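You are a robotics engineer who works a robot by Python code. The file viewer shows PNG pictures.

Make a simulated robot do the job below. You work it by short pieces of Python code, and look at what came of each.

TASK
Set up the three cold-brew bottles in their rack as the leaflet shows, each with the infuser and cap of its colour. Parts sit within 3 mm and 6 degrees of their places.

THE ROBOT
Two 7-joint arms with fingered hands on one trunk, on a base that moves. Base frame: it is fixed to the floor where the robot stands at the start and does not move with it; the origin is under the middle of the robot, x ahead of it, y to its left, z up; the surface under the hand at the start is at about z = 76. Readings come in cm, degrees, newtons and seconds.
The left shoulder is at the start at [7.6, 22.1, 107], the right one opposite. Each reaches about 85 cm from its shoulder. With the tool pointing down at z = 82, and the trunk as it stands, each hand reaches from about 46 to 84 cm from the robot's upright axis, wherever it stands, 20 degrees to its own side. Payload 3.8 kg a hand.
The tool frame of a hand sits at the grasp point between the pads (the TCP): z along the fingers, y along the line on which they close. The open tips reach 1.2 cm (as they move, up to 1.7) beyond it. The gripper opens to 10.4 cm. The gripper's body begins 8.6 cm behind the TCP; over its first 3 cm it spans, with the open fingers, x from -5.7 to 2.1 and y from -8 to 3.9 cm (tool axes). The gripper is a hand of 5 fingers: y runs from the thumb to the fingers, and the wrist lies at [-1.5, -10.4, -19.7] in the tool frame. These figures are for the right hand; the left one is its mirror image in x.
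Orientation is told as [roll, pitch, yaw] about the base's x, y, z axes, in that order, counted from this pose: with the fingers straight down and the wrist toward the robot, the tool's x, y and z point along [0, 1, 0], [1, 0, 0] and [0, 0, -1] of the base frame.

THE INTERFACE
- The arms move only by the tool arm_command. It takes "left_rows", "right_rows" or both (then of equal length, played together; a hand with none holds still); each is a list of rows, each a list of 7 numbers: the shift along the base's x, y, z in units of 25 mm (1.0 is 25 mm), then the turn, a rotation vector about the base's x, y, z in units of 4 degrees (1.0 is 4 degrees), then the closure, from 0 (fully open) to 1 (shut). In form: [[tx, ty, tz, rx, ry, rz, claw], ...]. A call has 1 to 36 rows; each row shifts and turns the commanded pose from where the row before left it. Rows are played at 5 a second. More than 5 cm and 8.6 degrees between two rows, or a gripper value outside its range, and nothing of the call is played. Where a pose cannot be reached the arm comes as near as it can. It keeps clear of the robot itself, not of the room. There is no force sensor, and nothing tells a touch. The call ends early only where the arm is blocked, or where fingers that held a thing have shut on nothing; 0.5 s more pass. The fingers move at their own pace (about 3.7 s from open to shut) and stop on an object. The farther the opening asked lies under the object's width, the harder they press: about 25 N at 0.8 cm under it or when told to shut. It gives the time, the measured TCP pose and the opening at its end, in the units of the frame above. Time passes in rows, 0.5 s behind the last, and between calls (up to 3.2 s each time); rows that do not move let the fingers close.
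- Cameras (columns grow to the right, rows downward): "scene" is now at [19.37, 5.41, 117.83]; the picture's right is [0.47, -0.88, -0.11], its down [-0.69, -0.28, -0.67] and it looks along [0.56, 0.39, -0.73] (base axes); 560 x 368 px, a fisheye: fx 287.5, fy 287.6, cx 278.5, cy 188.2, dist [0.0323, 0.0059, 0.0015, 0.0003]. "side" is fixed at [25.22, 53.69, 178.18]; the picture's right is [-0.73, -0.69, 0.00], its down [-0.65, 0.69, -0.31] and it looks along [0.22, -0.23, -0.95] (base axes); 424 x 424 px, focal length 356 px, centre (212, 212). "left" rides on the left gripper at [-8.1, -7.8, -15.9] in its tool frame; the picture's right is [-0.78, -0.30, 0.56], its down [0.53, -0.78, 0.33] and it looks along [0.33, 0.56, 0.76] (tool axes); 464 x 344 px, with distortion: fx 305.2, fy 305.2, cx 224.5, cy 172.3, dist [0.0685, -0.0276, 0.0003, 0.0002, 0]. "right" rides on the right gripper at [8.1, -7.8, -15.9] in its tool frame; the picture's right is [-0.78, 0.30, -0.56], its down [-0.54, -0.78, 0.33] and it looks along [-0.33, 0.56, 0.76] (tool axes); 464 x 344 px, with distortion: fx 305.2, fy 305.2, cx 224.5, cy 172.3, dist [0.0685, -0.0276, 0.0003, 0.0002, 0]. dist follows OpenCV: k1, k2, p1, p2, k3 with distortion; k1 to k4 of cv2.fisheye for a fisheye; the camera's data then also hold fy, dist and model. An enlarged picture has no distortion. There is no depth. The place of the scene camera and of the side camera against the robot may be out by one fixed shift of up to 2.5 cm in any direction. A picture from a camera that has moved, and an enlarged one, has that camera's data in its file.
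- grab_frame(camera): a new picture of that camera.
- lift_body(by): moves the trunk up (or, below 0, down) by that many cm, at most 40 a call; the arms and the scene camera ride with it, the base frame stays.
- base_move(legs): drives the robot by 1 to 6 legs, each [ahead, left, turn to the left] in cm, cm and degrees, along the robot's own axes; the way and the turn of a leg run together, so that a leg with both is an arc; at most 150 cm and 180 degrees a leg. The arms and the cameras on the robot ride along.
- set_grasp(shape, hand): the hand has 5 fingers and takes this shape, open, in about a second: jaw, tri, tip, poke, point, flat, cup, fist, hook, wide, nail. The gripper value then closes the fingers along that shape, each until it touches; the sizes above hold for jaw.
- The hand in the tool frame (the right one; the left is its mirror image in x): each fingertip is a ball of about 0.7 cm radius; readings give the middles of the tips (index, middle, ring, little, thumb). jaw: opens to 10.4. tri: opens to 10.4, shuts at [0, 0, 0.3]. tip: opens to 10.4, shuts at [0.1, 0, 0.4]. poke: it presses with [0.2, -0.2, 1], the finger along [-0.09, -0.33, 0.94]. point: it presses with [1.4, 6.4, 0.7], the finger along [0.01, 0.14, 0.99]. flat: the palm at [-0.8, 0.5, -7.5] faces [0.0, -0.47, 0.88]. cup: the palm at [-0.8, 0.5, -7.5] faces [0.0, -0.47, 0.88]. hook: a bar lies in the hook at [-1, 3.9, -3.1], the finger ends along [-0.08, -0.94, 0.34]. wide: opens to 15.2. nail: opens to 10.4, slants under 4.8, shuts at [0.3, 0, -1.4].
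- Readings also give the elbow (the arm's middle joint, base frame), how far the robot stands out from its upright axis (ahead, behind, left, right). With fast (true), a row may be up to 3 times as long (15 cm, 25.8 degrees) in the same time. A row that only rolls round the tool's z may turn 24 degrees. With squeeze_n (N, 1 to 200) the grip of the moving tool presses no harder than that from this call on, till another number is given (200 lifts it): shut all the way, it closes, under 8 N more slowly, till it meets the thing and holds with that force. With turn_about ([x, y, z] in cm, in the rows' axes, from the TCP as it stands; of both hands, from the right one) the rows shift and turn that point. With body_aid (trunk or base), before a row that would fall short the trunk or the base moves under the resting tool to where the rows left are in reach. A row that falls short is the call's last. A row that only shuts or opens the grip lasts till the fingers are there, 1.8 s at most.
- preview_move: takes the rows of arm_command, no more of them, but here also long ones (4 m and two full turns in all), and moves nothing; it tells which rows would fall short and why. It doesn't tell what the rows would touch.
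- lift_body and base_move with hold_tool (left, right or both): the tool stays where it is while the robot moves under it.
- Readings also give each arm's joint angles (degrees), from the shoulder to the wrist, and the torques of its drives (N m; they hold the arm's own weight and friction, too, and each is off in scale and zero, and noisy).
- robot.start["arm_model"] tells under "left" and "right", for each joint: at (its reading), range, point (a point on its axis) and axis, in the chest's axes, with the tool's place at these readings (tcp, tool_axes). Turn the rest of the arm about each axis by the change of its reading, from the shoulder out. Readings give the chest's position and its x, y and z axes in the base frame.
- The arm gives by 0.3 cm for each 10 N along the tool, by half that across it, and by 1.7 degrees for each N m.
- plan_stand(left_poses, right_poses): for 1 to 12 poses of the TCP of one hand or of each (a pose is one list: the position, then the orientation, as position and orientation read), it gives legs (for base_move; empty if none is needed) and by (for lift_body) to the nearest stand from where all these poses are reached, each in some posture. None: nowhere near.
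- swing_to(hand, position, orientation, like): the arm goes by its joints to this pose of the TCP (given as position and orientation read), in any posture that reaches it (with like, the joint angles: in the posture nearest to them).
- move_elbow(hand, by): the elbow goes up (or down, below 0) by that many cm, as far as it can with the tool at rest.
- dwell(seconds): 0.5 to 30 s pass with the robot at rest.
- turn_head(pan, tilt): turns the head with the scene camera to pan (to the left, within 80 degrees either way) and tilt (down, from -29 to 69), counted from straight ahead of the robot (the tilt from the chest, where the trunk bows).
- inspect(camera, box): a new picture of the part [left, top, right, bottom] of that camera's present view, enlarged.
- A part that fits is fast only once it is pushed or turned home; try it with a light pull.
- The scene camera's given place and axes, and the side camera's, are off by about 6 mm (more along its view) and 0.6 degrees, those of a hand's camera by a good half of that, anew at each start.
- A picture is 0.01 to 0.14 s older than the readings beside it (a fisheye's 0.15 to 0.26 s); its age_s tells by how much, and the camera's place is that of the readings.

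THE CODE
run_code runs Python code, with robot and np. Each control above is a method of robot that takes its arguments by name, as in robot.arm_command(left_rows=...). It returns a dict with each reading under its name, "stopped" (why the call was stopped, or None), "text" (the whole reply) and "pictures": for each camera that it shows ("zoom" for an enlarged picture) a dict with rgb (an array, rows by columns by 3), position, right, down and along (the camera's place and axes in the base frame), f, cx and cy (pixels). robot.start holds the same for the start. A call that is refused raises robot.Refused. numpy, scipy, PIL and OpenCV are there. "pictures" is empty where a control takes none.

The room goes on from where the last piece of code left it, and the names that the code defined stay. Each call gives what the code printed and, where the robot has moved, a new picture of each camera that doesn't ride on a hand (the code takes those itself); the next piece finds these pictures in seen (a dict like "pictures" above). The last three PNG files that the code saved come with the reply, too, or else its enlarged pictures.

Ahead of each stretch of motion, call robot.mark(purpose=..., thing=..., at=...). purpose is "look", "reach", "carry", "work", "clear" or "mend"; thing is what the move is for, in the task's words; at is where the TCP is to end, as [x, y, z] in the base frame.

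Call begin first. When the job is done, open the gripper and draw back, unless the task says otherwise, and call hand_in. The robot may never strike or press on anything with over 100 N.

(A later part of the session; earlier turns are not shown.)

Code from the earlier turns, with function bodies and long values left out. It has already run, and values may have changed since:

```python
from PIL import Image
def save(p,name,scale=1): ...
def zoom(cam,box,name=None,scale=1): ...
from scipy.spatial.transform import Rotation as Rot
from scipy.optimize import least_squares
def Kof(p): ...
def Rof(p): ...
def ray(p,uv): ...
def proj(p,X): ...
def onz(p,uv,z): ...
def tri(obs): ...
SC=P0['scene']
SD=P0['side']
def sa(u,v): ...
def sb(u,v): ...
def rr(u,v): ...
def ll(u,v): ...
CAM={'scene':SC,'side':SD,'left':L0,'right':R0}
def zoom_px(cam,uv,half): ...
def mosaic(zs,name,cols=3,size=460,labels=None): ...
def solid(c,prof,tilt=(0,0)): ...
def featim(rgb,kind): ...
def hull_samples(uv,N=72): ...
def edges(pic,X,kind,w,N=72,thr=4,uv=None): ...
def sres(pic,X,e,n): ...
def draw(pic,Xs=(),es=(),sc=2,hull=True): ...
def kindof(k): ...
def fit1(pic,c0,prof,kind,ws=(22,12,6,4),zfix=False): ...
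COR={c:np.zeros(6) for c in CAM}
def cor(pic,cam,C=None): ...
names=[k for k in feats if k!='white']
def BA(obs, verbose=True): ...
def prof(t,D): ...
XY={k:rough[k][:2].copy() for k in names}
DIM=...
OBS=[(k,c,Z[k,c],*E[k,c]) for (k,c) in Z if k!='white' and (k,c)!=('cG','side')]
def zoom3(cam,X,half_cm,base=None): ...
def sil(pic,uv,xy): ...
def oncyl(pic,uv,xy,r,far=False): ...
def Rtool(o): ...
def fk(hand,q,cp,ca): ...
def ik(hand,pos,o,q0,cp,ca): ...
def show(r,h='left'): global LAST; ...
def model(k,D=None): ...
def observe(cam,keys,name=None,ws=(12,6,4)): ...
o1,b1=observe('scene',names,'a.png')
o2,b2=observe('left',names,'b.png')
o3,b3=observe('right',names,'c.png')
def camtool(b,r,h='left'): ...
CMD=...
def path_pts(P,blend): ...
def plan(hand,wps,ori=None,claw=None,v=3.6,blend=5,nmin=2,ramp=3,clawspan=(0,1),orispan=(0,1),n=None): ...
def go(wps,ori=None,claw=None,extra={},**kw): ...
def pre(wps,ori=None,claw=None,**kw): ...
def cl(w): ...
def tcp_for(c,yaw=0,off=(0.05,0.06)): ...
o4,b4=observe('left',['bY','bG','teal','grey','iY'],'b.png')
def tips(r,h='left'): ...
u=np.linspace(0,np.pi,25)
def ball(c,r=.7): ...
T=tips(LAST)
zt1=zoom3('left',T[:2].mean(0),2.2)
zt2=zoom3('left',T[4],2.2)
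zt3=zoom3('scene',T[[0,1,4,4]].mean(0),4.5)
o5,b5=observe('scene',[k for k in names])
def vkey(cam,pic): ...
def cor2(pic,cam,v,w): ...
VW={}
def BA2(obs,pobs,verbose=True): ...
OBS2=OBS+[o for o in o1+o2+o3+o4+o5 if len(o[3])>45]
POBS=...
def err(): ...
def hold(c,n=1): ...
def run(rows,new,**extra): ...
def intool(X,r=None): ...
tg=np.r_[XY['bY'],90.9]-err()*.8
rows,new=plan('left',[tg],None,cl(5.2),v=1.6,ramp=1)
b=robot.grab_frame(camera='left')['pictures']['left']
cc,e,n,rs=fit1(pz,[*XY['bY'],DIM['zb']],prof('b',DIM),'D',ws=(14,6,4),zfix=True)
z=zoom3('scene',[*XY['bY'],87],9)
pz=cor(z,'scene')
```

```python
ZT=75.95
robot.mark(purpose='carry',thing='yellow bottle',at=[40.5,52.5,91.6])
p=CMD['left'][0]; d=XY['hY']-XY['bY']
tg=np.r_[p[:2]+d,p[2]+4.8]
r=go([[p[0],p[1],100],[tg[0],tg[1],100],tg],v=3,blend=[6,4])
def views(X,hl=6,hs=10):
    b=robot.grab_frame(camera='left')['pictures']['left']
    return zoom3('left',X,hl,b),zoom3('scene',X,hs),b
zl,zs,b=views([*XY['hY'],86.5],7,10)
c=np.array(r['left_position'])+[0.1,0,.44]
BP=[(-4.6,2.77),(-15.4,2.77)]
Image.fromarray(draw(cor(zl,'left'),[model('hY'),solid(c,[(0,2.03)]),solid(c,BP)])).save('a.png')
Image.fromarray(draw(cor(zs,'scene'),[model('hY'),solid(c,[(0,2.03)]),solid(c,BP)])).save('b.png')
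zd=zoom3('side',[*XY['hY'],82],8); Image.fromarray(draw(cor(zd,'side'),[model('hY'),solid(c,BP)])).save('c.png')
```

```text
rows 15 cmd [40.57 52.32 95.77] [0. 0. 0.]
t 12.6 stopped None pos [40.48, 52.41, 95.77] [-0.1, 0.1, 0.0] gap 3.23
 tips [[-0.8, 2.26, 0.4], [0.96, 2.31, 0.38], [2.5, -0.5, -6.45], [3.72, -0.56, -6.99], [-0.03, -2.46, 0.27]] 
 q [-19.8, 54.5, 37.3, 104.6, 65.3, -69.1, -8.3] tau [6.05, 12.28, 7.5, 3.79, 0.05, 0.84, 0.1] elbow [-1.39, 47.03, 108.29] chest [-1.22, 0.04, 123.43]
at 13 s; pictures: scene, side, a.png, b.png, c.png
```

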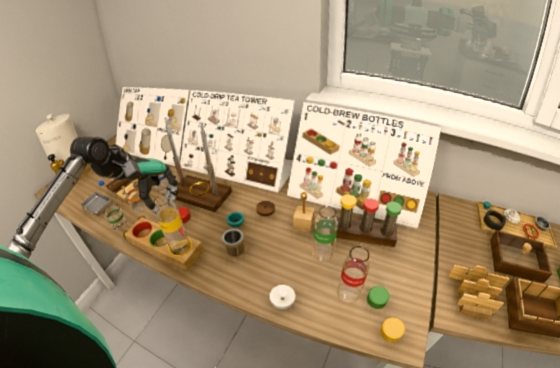

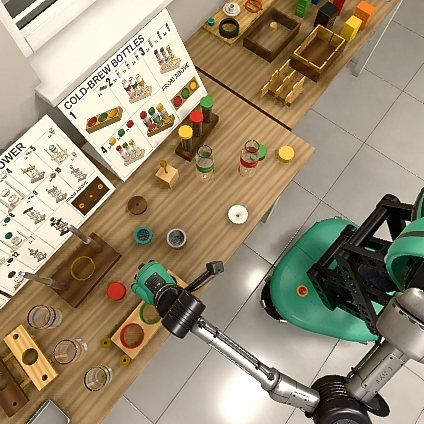

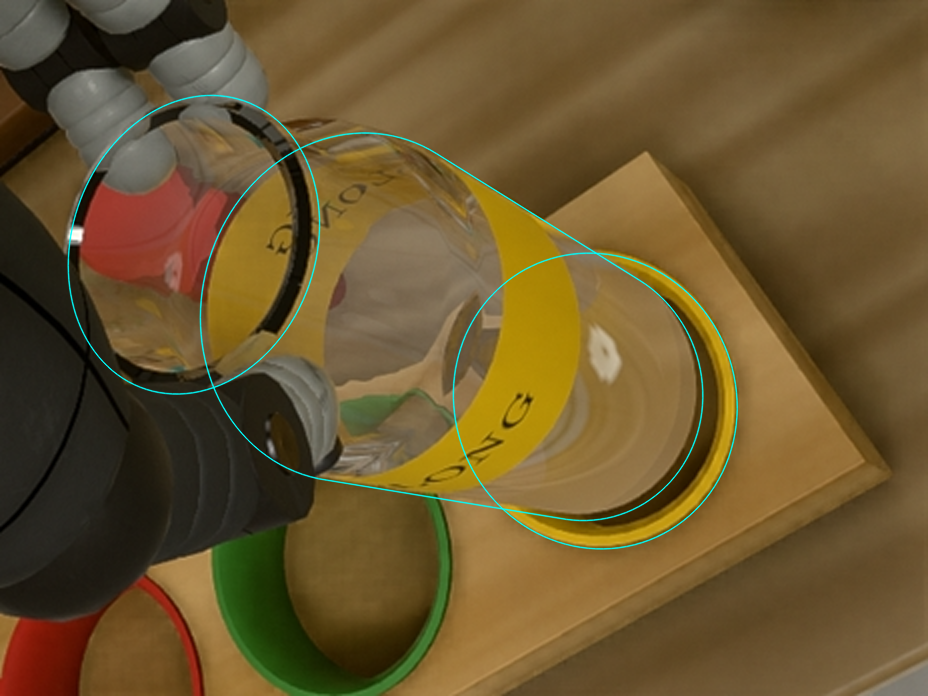

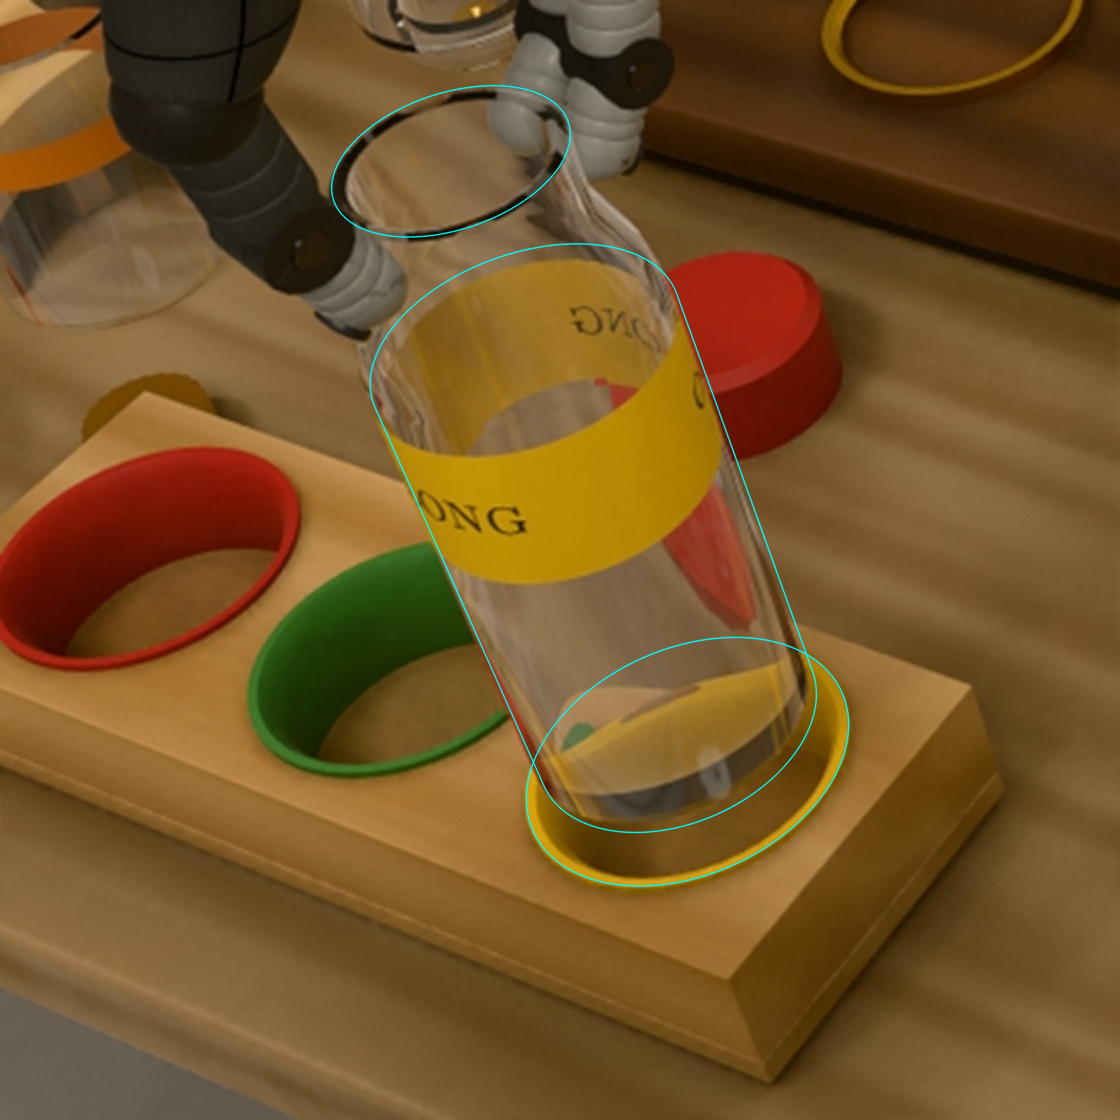

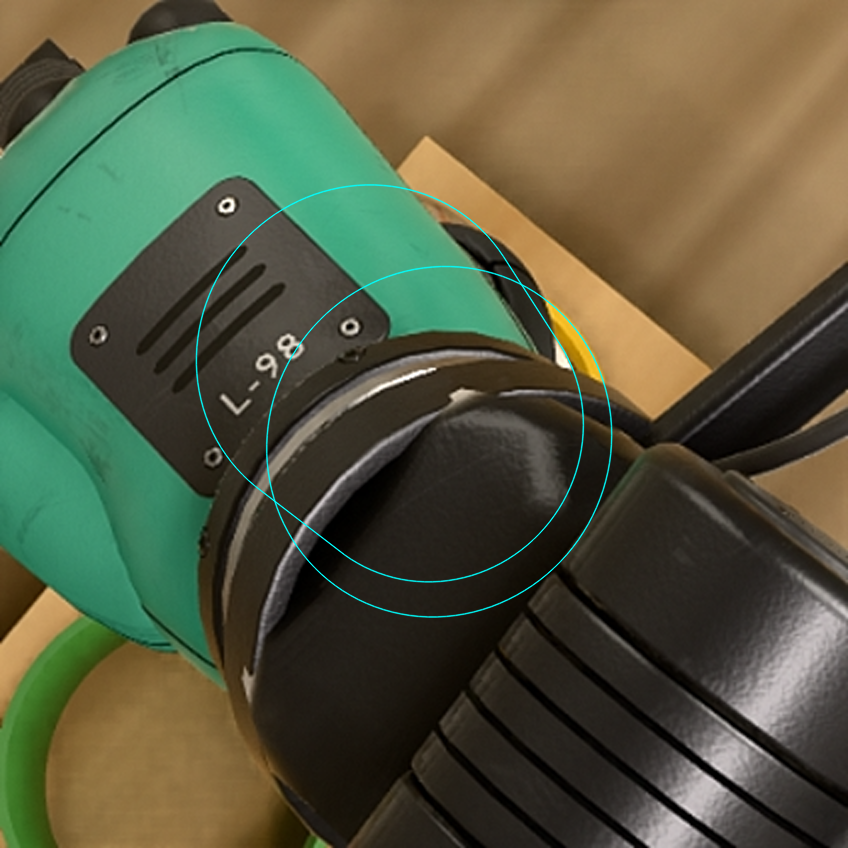

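```python
p=CMD['left'][0]
r=go([[p[0]+.02,p[1],90.97+.65]],v=1.2,ramp=1)
zl,zs,b=views([*XY['hY'],84.5],7,10)
c=np.array(r['left_position'])+[0.07,0,.44]
Image.fromarray(draw(cor(zl,'left'),[model('hY'),solid(c,[(0,2.03)])])).save('a.png')
Image.fromarray(draw(cor(zs,'scene'),[model('hY'),solid(c,[(0,2.03)])],sc=1.5)).save('b.png')
```

```text
rows 5 cmd [40.59 52.32 91.62] [0. 0. 0.]
t 14.1 stopped None pos [40.55, 52.41, 91.83] [0.0, -0.1, 0.0] gap 3.31
 tips [[-0.91, 2.18, 0.46], [0.82, 2.44, 0.33], [2.49, -0.4, -6.61], [3.72, -0.56, -6.99], [-0.04, -2.54, 0.25]] 
 q [-19.9, 52.0, 33.3, 102.4, 63.2, -64.2, -10.4] tau [3.71, 10.33, 5.93, 3.13, -0.04, 0.31, 0.07] elbow [-1.64, 46.03, 107.14] chest [-1.28, -0.04, 123.44]
at 14 s; pictures: scene, side, a.png, b.png
```

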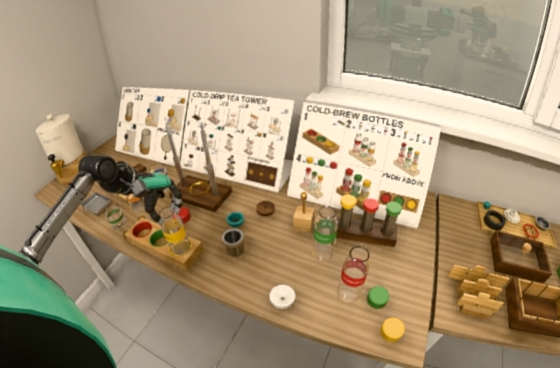

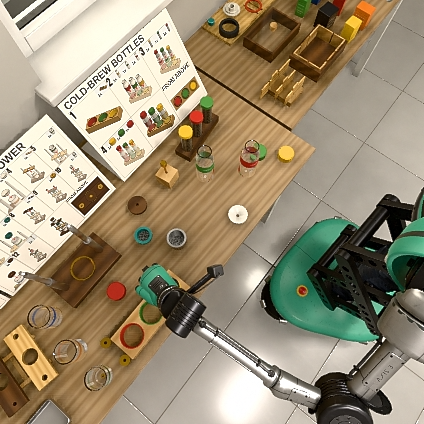

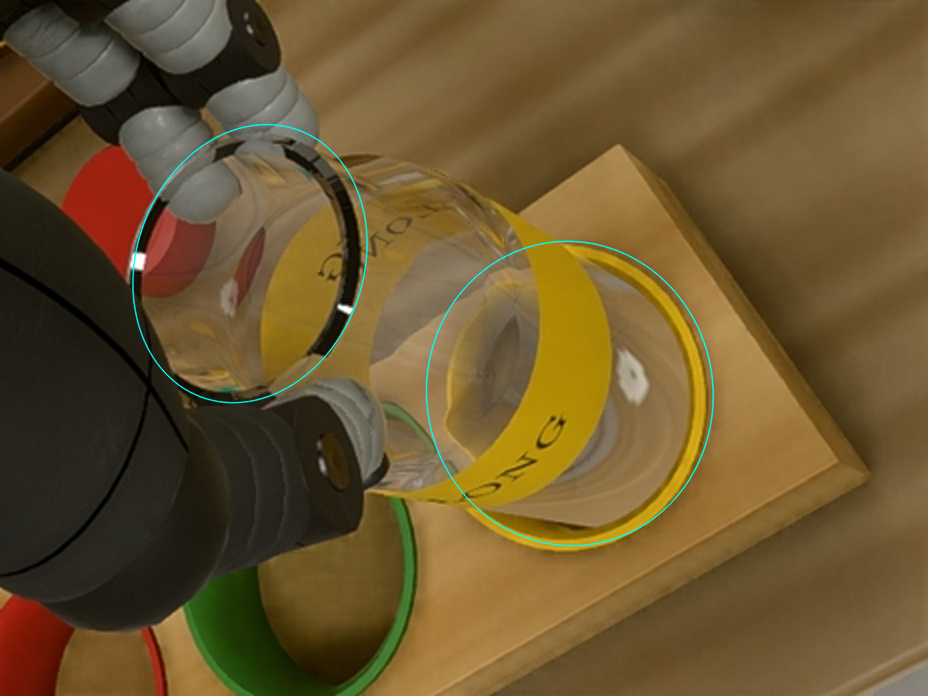

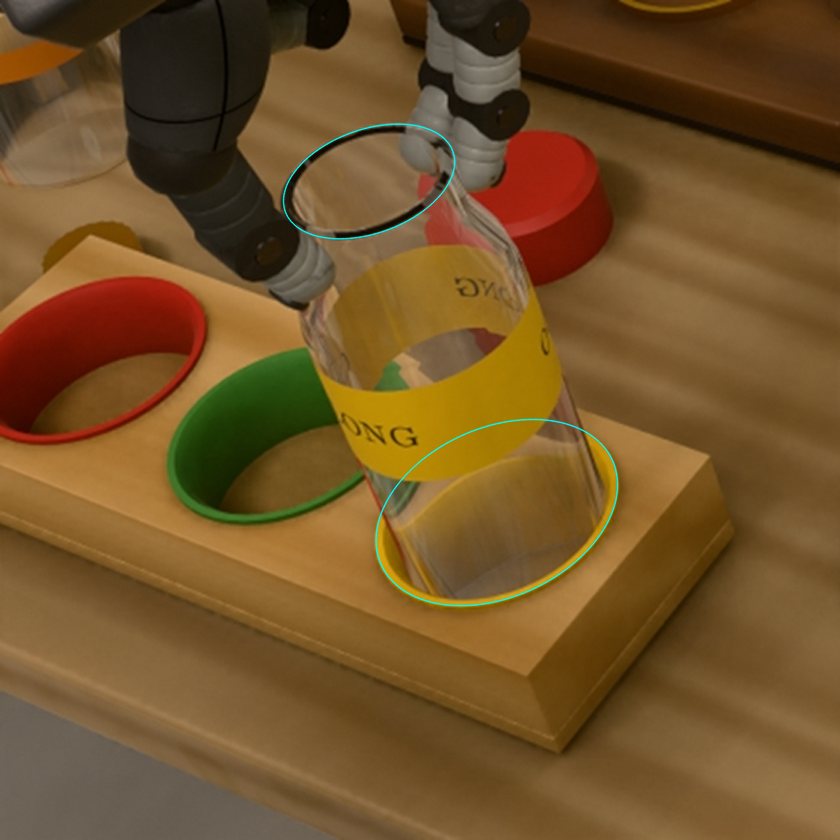

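```python
def release(thing,w=6.4):
    p=CMD['left'][0]; robot.mark(purpose='clear',thing=thing,at=[float(v) for v in p])
    return run(hold(cl(w)),CMD['left'])
def locate(k,cam='left',z=None,xy=None,name=None,ws=(14,6,4),pr=None,kind=None,half=4):
    z=DIM['z'+k[0]] if z is None else z; X=np.r_[XY[k] if xy is None else xy,z]
    zz=zoom3(cam,X,half); pz=cor(zz,cam); pr=pr or prof(k[0],DIM)
    cc,e,n,rs=fit1(pz,X,pr,kind or kindof(k),ws=ws)
    s=least_squares(lambda v:sres(pz,solid([v[0],v[1],z],pr),e,n)-v[2],[X[0],X[1],0],loss='cauchy').x
    print(k,cam,'xy',s[:2],'bias',s[2].round(1),'n',len(e),'d',s[:2]-X[:2])
    if name: Image.fromarray(draw(pz,[solid([s[0],s[1],z],pr)],[e],sc=1.5)).save(name)
    return s[:2],(pz,e,n)
release('yellow bottle')
robot.mark(purpose='reach',thing='green bottle',at=[58.65,19.5,90.9])
p=CMD['left'][0]; tg=np.r_[XY['bG']-[-.05,.12],94.5]
r=go([[p[0],p[1],98],[tg[0],tg[1],98],tg],blend=[3.5,3],v=4)
xy,_=locate('bG',name='a.png')
def tri_fit(obs,c0,pr,tilt=False):
    def f(v):
        return np.concatenate([sres(pz,solid(v[:3],pr,v[3:5] if tilt else (0,0)),e,n)-v[5+i] for i,(pz,e,n) in enumerate(obs)]+[v[3:5]*.01,v[5:]*.5])
    s=least_squares(f,np.r_[c0,1e-3,1e-3,np.zeros(len(obs))],loss='cauchy').x; print('fit',s[:3],'tilt',s[3:5],'bias',s[5:]); return s
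_,oa=locate('bY','scene',92.15,XY['hY'],'b.png'); _,ob=locate('bY','side',92.15,XY['hY'],'c.png',half=5)
s=tri_fit([oa,ob],[*XY['hY'],92.1],prof('b',DIM))
for k in ('hG','hR'): locate(k,'side',half=4.6); locate(k,'scene',half=4.6)
```

```text
rows 1 cmd [40.59 52.32 91.62] [0. 0. 0.]
t 16.0 stopped None pos [40.5, 52.47, 91.57] [-0.1, 0.1, 0.0] gap 6.14
 tips [[-0.94, 3.87, 0.41], [0.79, 3.9, 0.4], [2.51, -0.73, -5.63], [3.6, -0.83, -6.22], [0.05, -3.97, 0.3]] 
 q [-19.9, 51.9, 33.3, 102.3, 63.1, -64.2, -10.4] tau [5.16, 12.04, 6.84, 3.54, 0.05, 0.65, 0.07] elbow [-1.64, 46.03, 107.14] chest [-1.24, 0.01, 123.43]
rows 15 cmd [58.7 19.4 94.5] [0. 0. 0.]
t 19.5 stopped None pos [58.61, 19.36, 94.42] [-0.1, 0.1, 0.0] gap 6.14
 tips [[-0.94, 3.87, 0.41], [0.79, 3.9, 0.4], [2.51, -0.73, -5.63], [3.6, -0.83, -6.22], [0.05, -3.97, 0.3]] 
 q [42.5, 32.9, -34.6, 94.9, 28.6, -78.1, 32.2] tau [13.48, 2.66, 5.69, 3.99, -0.51, 0.69, 0.09] elbow [20.59, 36.44, 104.94] chest [-1.24, 0.0, 123.48]
bG left xy [58.6  19.49] bias -0.6 n 68 d [-0.05 -0.04]
bY scene xy [40.58 52.44] bias -0.0 n 66 d [ 0.02 -0.04]
bY side xy [40.55 52.37] bias 0.7 n 72 d [ 0.   -0.11]
fit [40.54 52.37 92.22] tilt [ 0. -0.] bias [-0.07  0.62]
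hG side xy [39.89 60.02] bias 0.3 n 72 d [ 0. -0.]
hG scene xy [39.25 57.44] bias 51.1 n 11 d [-0.63 -2.59]
hR side xy [39.22 67.58] bias 0.6 n 72 d [0.   0.01]
hR scene xy [39.15 67.51] bias 1.4 n 48 d [-0.07 -0.06]
at 19 s; pictures: scene, side, a.png, b.png, c.png
```

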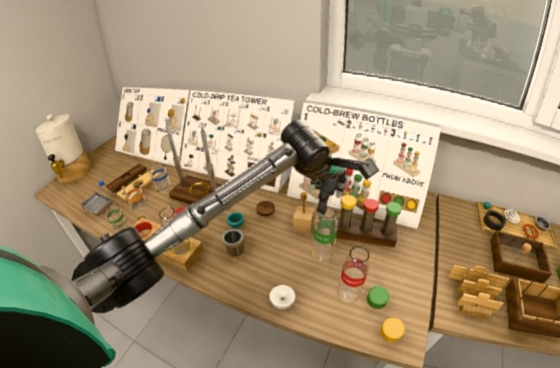

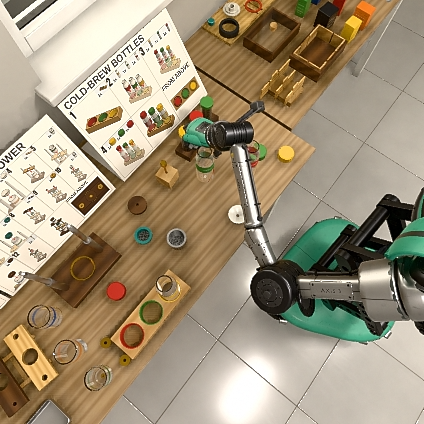

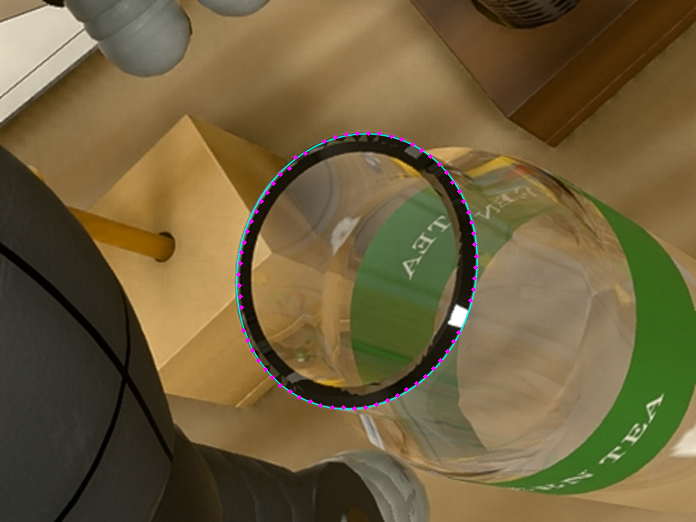

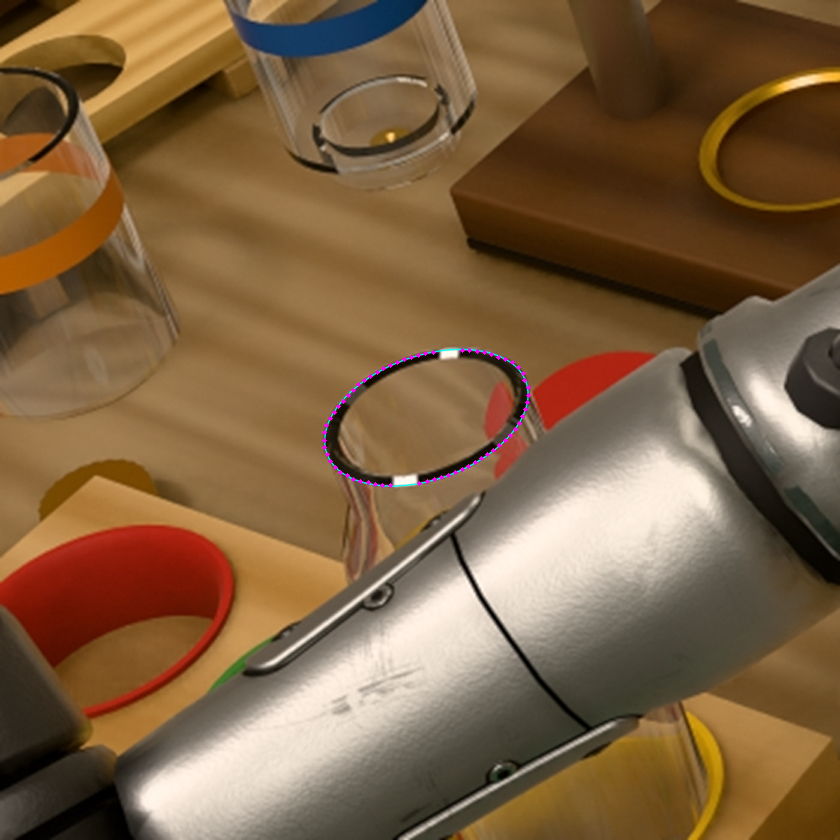

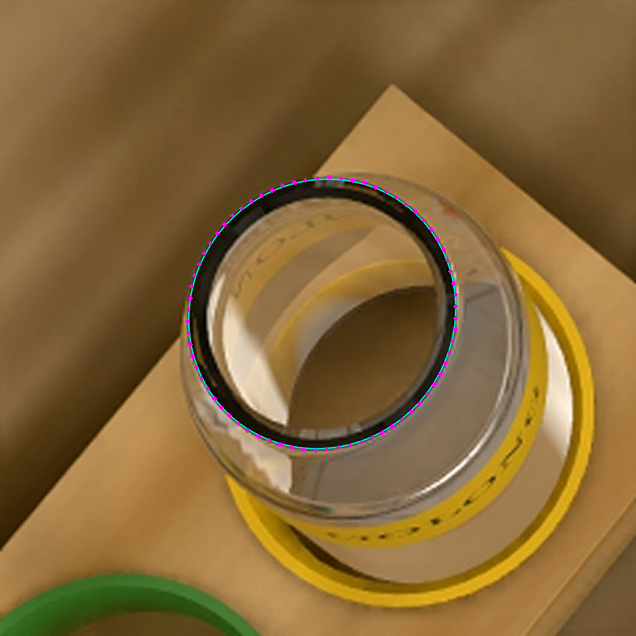

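```python
cS,cD=cor(SC,'scene'),cor(SD,'side')
print('knob',tri([(cS,(301,101)),(cD,sa(16,438))]),'pole',tri([(cS,(170,31)),(cD,sb(3,36))]),tri([(cS,(133,44)),(cD,(20,277))]))
def grasp(xy,z,w=5.2,sq=15,v=1.6,k=.8):
    tg=np.r_[xy,z]-err()*k
    rows,new=plan('left',[tg],None,cl(w),v=v,ramp=1)
    return run(rows+hold(1),new,squeeze_n=sq)
r=grasp(xy+[.03,0],90.95)
assert 2.8<r['left_finger_gap']<4.2
zg=CMD['left'][0][2]
robot.mark(purpose='carry',thing='green bottle',at=[39.9,60.0,91.7])
p=CMD['left'][0]; tg=np.r_[XY['hG']+[.03,-.08],p[2]+4.8]
r=go([[p[0],p[1],100],[49.5,46,100],[48.5,61.5,99],[tg[0],tg[1],98],tg],v=3.4,blend=[6,6,6,2])
def bottle_check(h):
    zl,zs,b=views([*XY[h],86.5],7,10)
    c=np.r_[XY[h],LAST['left_position'][2]+.44]; BP=[(-4.6,2.77),(-15.2,2.77),(-15.45,2.5)]
    Image.fromarray(draw(cor(zl,'left'),[model(h),solid(c,[(0,2.03)]),solid(c,BP)])).save('a.png')
    Image.fromarray(draw(cor(zs,'scene'),[model(h),solid(c,[(0,2.03)]),solid(c,BP)],sc=1.7)).save('b.png')
bottle_check('hG')
```

```text
knob (array([66.18, 28.86, 87.75]), [0.05, 0.05]) pole (array([ 62.64,  57.84, 103.94]), [0.41, 0.41]) (array([ 62.4 ,  72.92, 101.75]), [0.01, 0.01])
rows 5 cmd [58.7  19.52 91.01] [0. 0. 0.]
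t 22.3 stopped None pos [58.66, 19.56, 91.18] [-0.1, 0.1, 0.0] gap 3.28
 tips [[-0.88, 2.3, 0.43], [0.92, 2.3, 0.42], [2.48, -0.72, -5.96], [3.59, -0.75, -6.68], [-0.08, -2.57, 0.28]] 
 q [39.8, 32.5, -35.4, 92.6, 26.8, -73.6, 32.3] tau [13.64, 2.78, 5.64, 4.13, -0.31, 0.38, -0.02] elbow [20.0, 36.22, 104.33] chest [-1.24, 0.0, 123.48]
rows 21 cmd [39.92 59.95 95.81] [0. 0. 0.]
t 27.1 stopped None pos [39.7, 59.88, 95.93] [-0.1, 0.1, 0.0] gap 3.1
 tips [[-0.92, 2.22, 0.42], [0.92, 2.3, 0.42], [2.54, -0.43, -6.63], [3.72, -0.58, -7.0], [0.01, -2.46, 0.32]] 
 q [-15.3, 56.8, 39.1, 89.9, 70.9, -69.9, -21.7] tau [6.64, 15.11, 7.41, 3.81, 0.23, 0.69, 0.12] elbow [0.3, 47.85, 109.09] chest [-1.21, 0.12, 123.48]
at 27 s; pictures: scene, side, a.png, b.png
```

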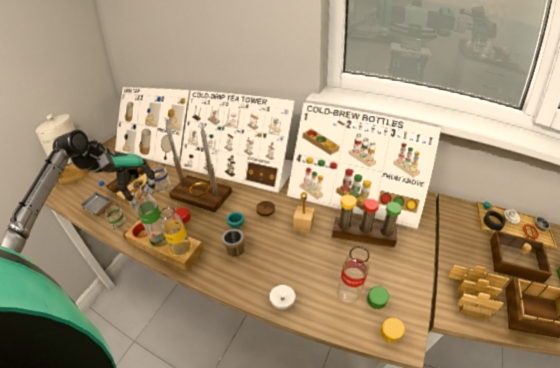

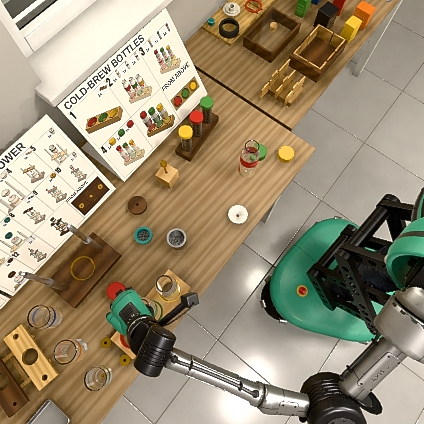

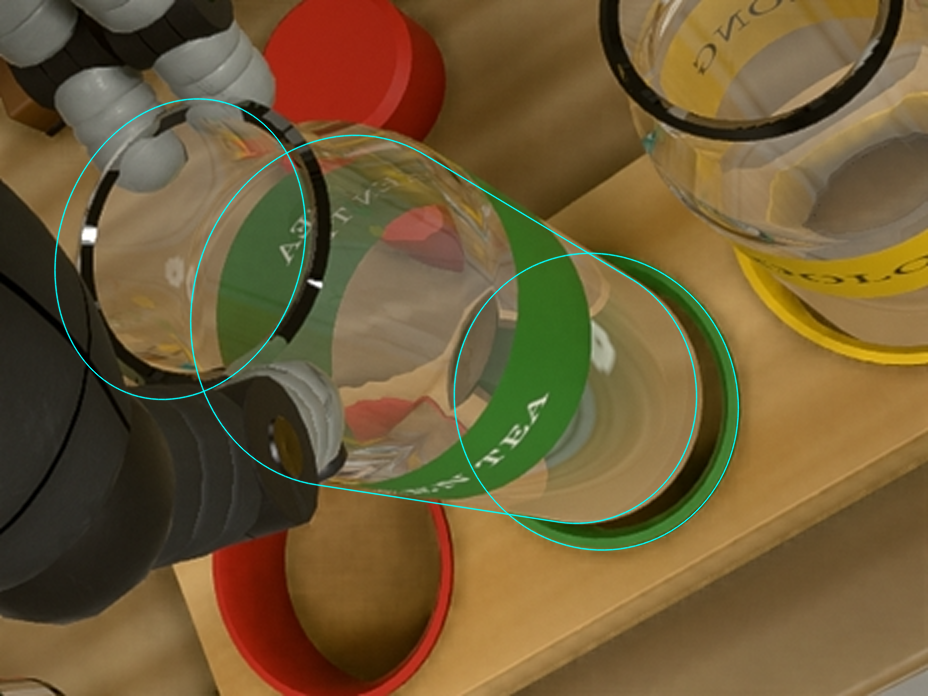

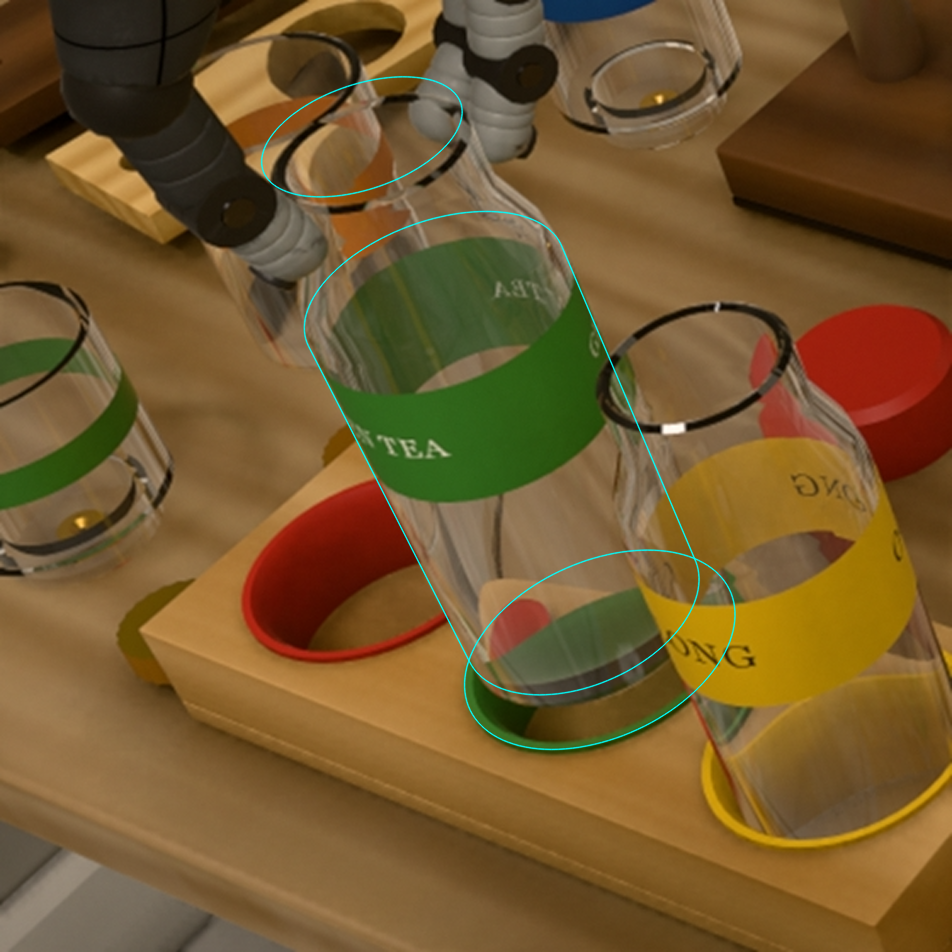

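```python
pp=np.array(LAST['left_position'])
_,oa=locate('bG','scene',pp[2]+.2,pp[:2],ws=(8,5,3)); _,ob=locate('bG','left',pp[2]+.2,pp[:2])
s=tri_fit([oa,ob],pp,prof('b',DIM)); print(intool(s[:3]))
p=CMD['left'][0]
r=go([[p[0]+.08,p[1]+.06,p[2]-.8],[p[0]+.12,p[1]+.1,zg+.78]],v=1.2,ramp=1,blend=.3)
save(zoom3('scene',[*XY['hG'],85],10),'a.png')
```

```text
bG scene xy [39.73 59.66] bias -0.6 n 49 d [ 0.03 -0.22]
bG left xy [39.84 59.71] bias -2.4 n 45 d [ 0.14 -0.17]
fit [39.84 59.73 96.09] tilt [-0.  0.] bias [-0.49 -2.4 ]
[-0.15  0.14 -0.16]
rows 5 cmd [40.04 60.05 91.79] [0. 0. 0.]
t 28.3 stopped None pos [39.96, 60.01, 91.98] [-0.1, 0.1, 0.0] gap 3.17
 tips [[-0.92, 2.22, 0.42], [0.92, 2.3, 0.42], [2.54, -0.43, -6.63], [3.72, -0.58, -7.0], [-0.07, -2.56, 0.32]] 
 q [-14.2, 54.8, 35.0, 86.9, 70.0, -65.6, -24.3] tau [5.78, 13.12, 6.42, 3.16, 0.16, 0.73, 0.04] elbow [0.46, 47.17, 107.81] chest [-1.24, 0.1, 123.49]
at 28 s; pictures: scene, side, a.png
```

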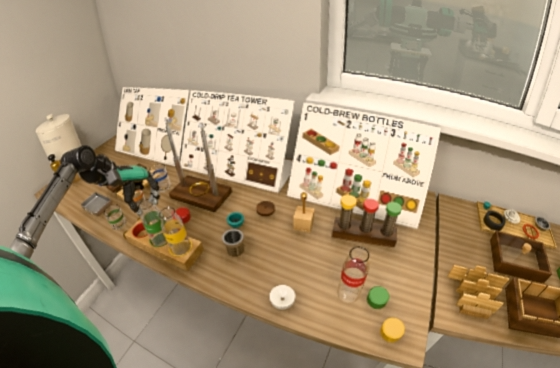

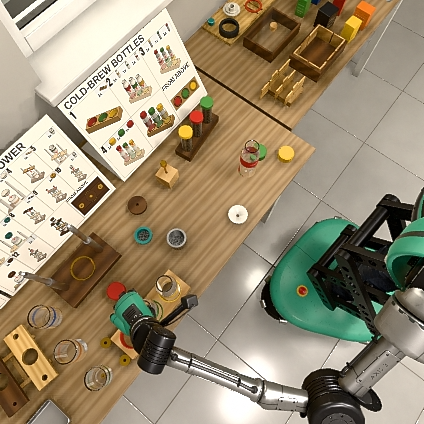

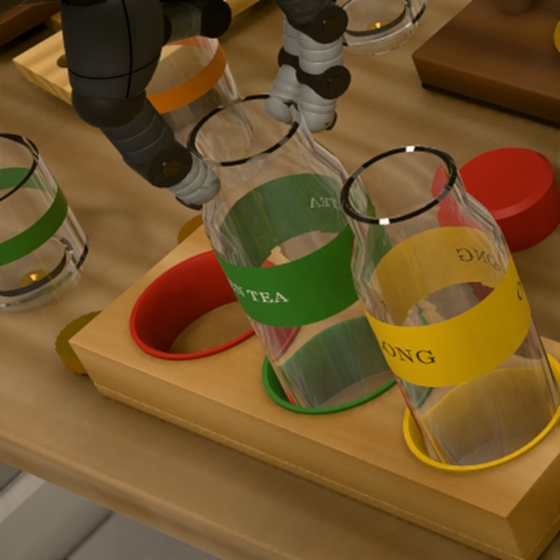

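```python
release('green bottle')
robot.mark(purpose='reach',thing='red bottle',at=[50.2,9.2,90.9])
p=CMD['left'][0]; tg=np.r_[XY['bR']+[.05,0],94.5]
r=go([[p[0],p[1],98],[tg[0],tg[1],98],tg],blend=[3,3],v=4)
xy,_=locate('bR',name='a.png')
ZB=92.2
_,ob=locate('bG','side',ZB,XY['hG'],'c.png',half=5)
for k in ('hR',): locate(k,'side',half=4.6)
```

```text
rows 1 cmd [40.04 60.05 91.79] [0. 0. 0.]
t 30.0 stopped None pos [40.04, 60.14, 91.93] [-0.1, 0.1, 0.0] gap 6.49
 tips [[-0.91, 3.84, 0.43], [0.94, 3.91, 0.4], [2.59, -0.72, -5.55], [3.53, -0.81, -6.24], [-0.16, -4.01, 0.32]] 
 q [-14.2, 54.7, 34.8, 86.8, 70.0, -65.4, -24.4] tau [5.3, 14.06, 7.0, 3.8, 0.22, 0.63, 0.06] elbow [0.19, 46.9, 108.04] chest [-1.22, 0.1, 123.48]
rows 18 cmd [50.22  9.19 94.5 ] [0. 0. 0.]
t 34.2 stopped None pos [50.17, 9.14, 94.55] [0.0, 0.1, 0.0] gap 6.49
 tips [[-0.91, 3.84, 0.43], [0.94, 3.91, 0.4], [2.59, -0.72, -5.55], [3.63, -0.81, -6.24], [-0.16, -4.01, 0.32]] 
 q [37.5, 27.5, -42.3, 111.6, 18.0, -90.2, 46.5] tau [11.85, 0.82, 5.54, 4.56, -0.58, 0.5, 0.09] elbow [19.61, 33.86, 102.42] chest [-1.22, -0.03, 123.58]
bR left xy [50.1   9.21] bias 0.7 n 61 d [-0.07  0.02]
bG side xy [39.94 59.98] bias 0.7 n 72 d [ 0.05 -0.05]
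hR side xy [39.22 67.58] bias 0.6 n 72 d [0.   0.01]
at 34 s; pictures: scene, side, a.png, c.png
```

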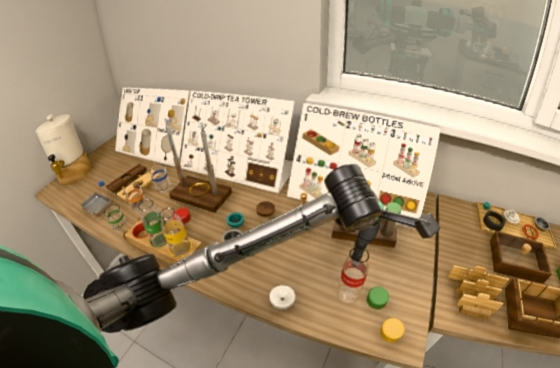

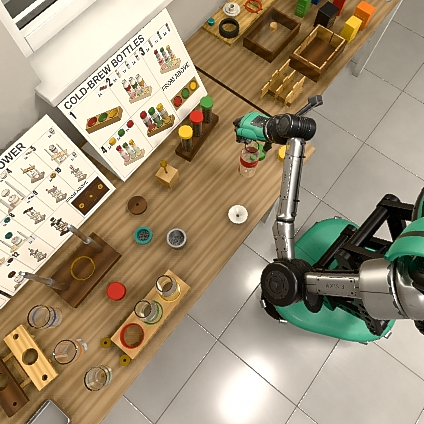

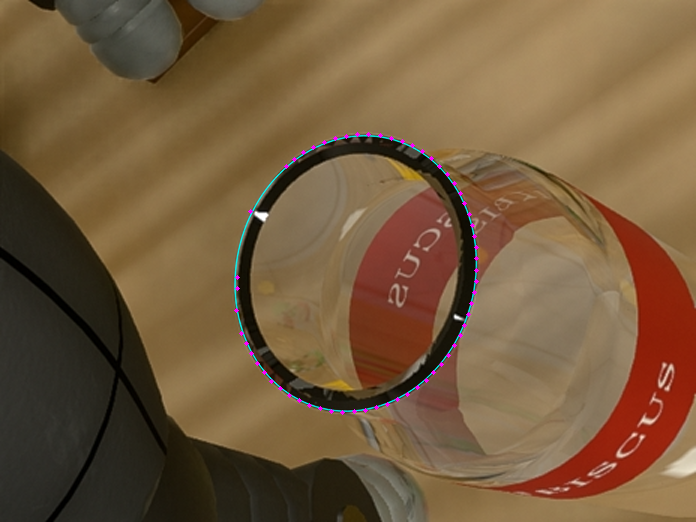

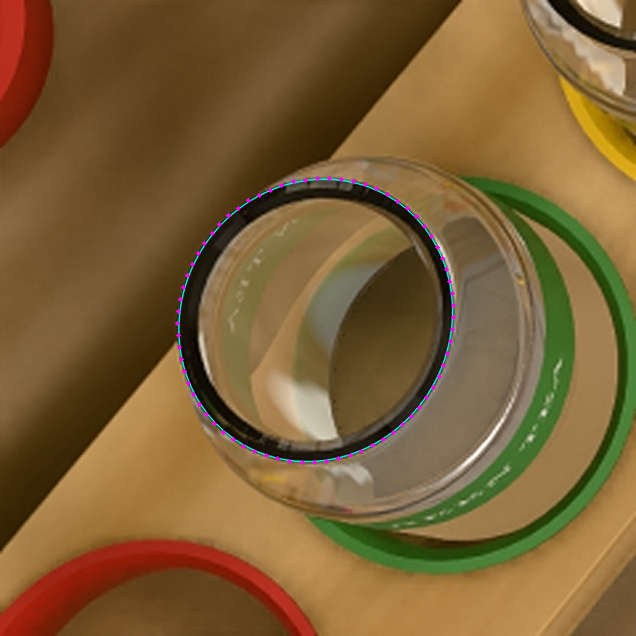

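```python
g1,g2=onz(cD,(64,352),85),onz(cD,(95,380),85); print(g1,g2); assert min(g1[1],g2[1])>77.5
r=grasp(xy+[.05,0],90.85)
assert 2.8<r['left_finger_gap']<4.2
zg=CMD['left'][0][2]
robot.mark(purpose='carry',thing='red bottle',at=[39.2,67.6,91.7])
p=CMD['left'][0]; tg=np.r_[XY['hR']+[.12,.05],p[2]+4.8]
r=go([[p[0],p[1],100],[48.5,68.5,100],[tg[0],tg[1],98],tg],v=3.6,blend=[6,7,2])
bottle_check('hR')
pp=np.array(LAST['left_position'])
_,oa=locate('bG','scene',pp[2]+.4,pp[:2],ws=(8,5,3)); _,ob=locate('bG','left',pp[2]+.4,pp[:2])
s=tri_fit([oa,ob],pp,prof('b',DIM)); print(intool(s[:3]))
```

```text
[47.79 80.88 85.  ] [37.45 79.72 85.  ]
rows 5 cmd [50.19  9.25 90.81] [0. 0. 0.]
t 36.7 stopped None pos [50.15, 9.2, 90.95] [-0.1, 0.1, 0.0] gap 3.31
 tips [[-0.89, 2.33, 0.44], [0.9, 2.25, 0.42], [2.49, -0.71, -6.01], [3.6, -0.87, -6.57], [-0.02, -2.49, 0.29]] 
 q [34.2, 28.1, -43.7, 109.3, 15.4, -84.9, 47.2] tau [12.36, 0.42, 5.58, 5.02, -0.6, 0.47, 0.04] elbow [18.17, 34.08, 101.58] chest [-1.23, -0.02, 123.58]
rows 24 cmd [39.34 67.62 95.61] [0. 0. 0.]
t 42.3 stopped None pos [39.45, 67.7, 95.57] [-0.1, 0.1, 0.0] gap 3.21
 tips [[-0.89, 2.33, 0.44], [0.71, 2.3, 0.33], [2.56, -0.48, -6.48], [3.74, -0.47, -6.99], [-0.02, -2.49, 0.29]] 
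 q [-2.6, 60.9, 34.3, 69.2, 74.1, -71.6, -36.6] tau [6.9, 17.76, 6.56, 4.41, 0.47, 0.65, 0.11] elbow [3.66, 48.4, 110.13] chest [-1.28, 0.05, 123.5]
bG scene xy [39.39 67.56] bias -1.0 n 52 d [-0.06 -0.14]
bG left xy [39.49 67.62] bias -0.0 n 48 d [ 0.04 -0.08]
fit [39.49 67.66 95.92] tilt [-0.  0.] bias [-0.63  0.18]
[-0.04  0.04 -0.35]
at 42 s; pictures: scene, side, a.png, b.png
```

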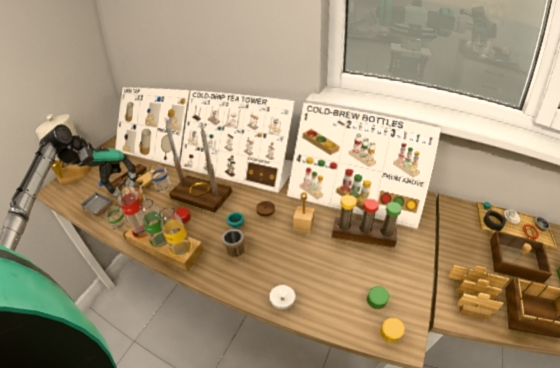

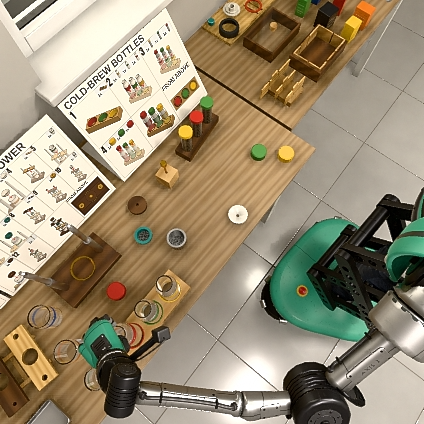

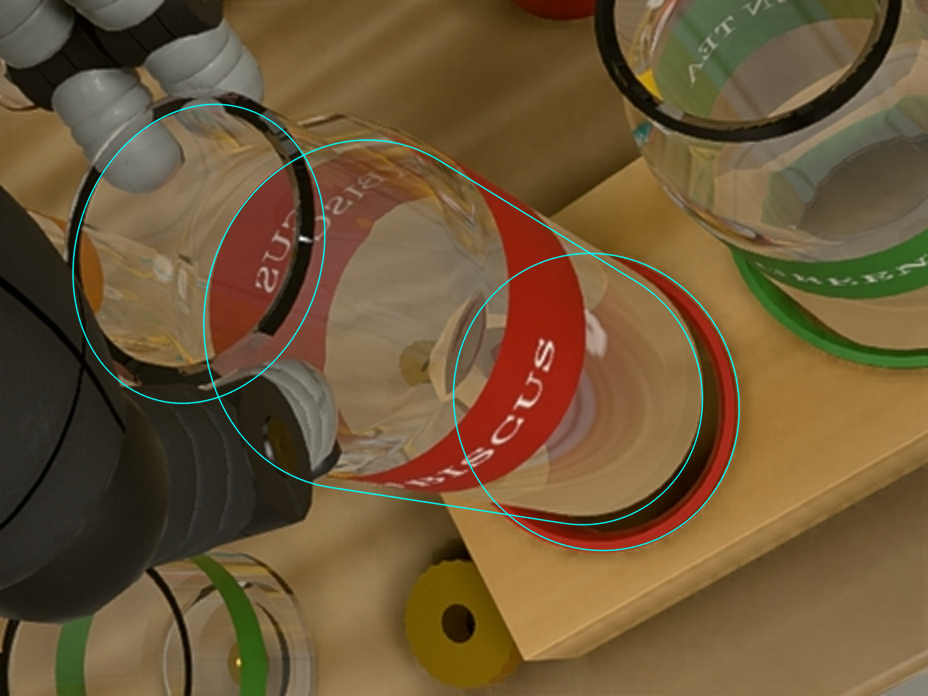

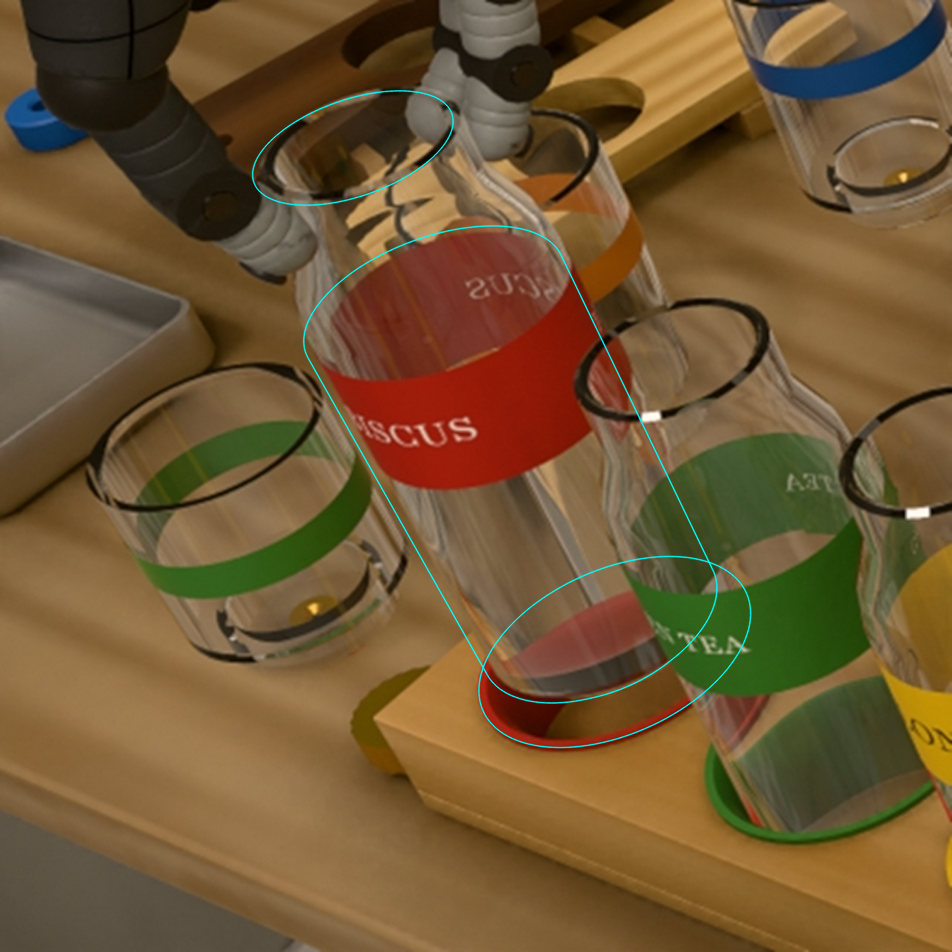

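```python
p=CMD['left'][0]
r=go([[p[0]-.22,p[1]-.05,p[2]-.5],[p[0]-.24,p[1]-.06,p[2]-(95.92-ZB)-.08]],v=1.1,ramp=1,blend=.2)
save(zoom3('scene',[*XY['hR'],85],10),'a.png')
pp=np.array(LAST['left_position'])
_,oa=locate('bG','scene',pp[2]+.4,pp[:2],ws=(8,5,3)); _,ob=locate('bG','left',pp[2]+.4,pp[:2])
s=tri_fit([oa,ob],pp,prof('b',DIM))
p=CMD['left'][0]
pre([[p[0],p[1],98],[*XY['iG'],98],[*XY['iG'],88]],[0,0,-10],v=4)
```

```text
rows 5 cmd [39.1  67.56 91.81] [0. 0. 0.]
t 43.7 stopped None pos [39.09, 67.66, 91.87] [-0.1, 0.1, 0.0] gap 3.21
 tips [[-0.89, 2.33, 0.44], [0.71, 2.3, 0.33], [2.56, -0.48, -6.48], [3.74, -0.47, -6.99], [-0.02, -2.49, 0.29]] 
 q [-2.4, 58.0, 32.6, 67.2, 73.4, -68.4, -39.5] tau [6.12, 16.59, 6.79, 4.76, 0.42, 0.66, 0.09] elbow [3.81, 47.86, 109.06] chest [-1.28, 0.06, 123.5]
bG scene xy [39.25 67.8 ] bias 0.2 n 53 d [0.16 0.14]
bG left xy [39.1  67.48] bias 0.3 n 45 d [ 0.01 -0.18]
fit [38.94 67.3  92.61] tilt [ 0. -0.] bias [-0.55 -1.5 ]
24 every row is in reach
left fingertips at the last pose, as now bent (base frame): [[73.3, 4.3, 87.7], [73.6, 6.0, 87.7], [71.2, 8.2, 94.6], [71.3, 9.3, 95.1], [68.7, 6.0, 87.8]]
at 44 s; pictures: scene, side, a.png
```

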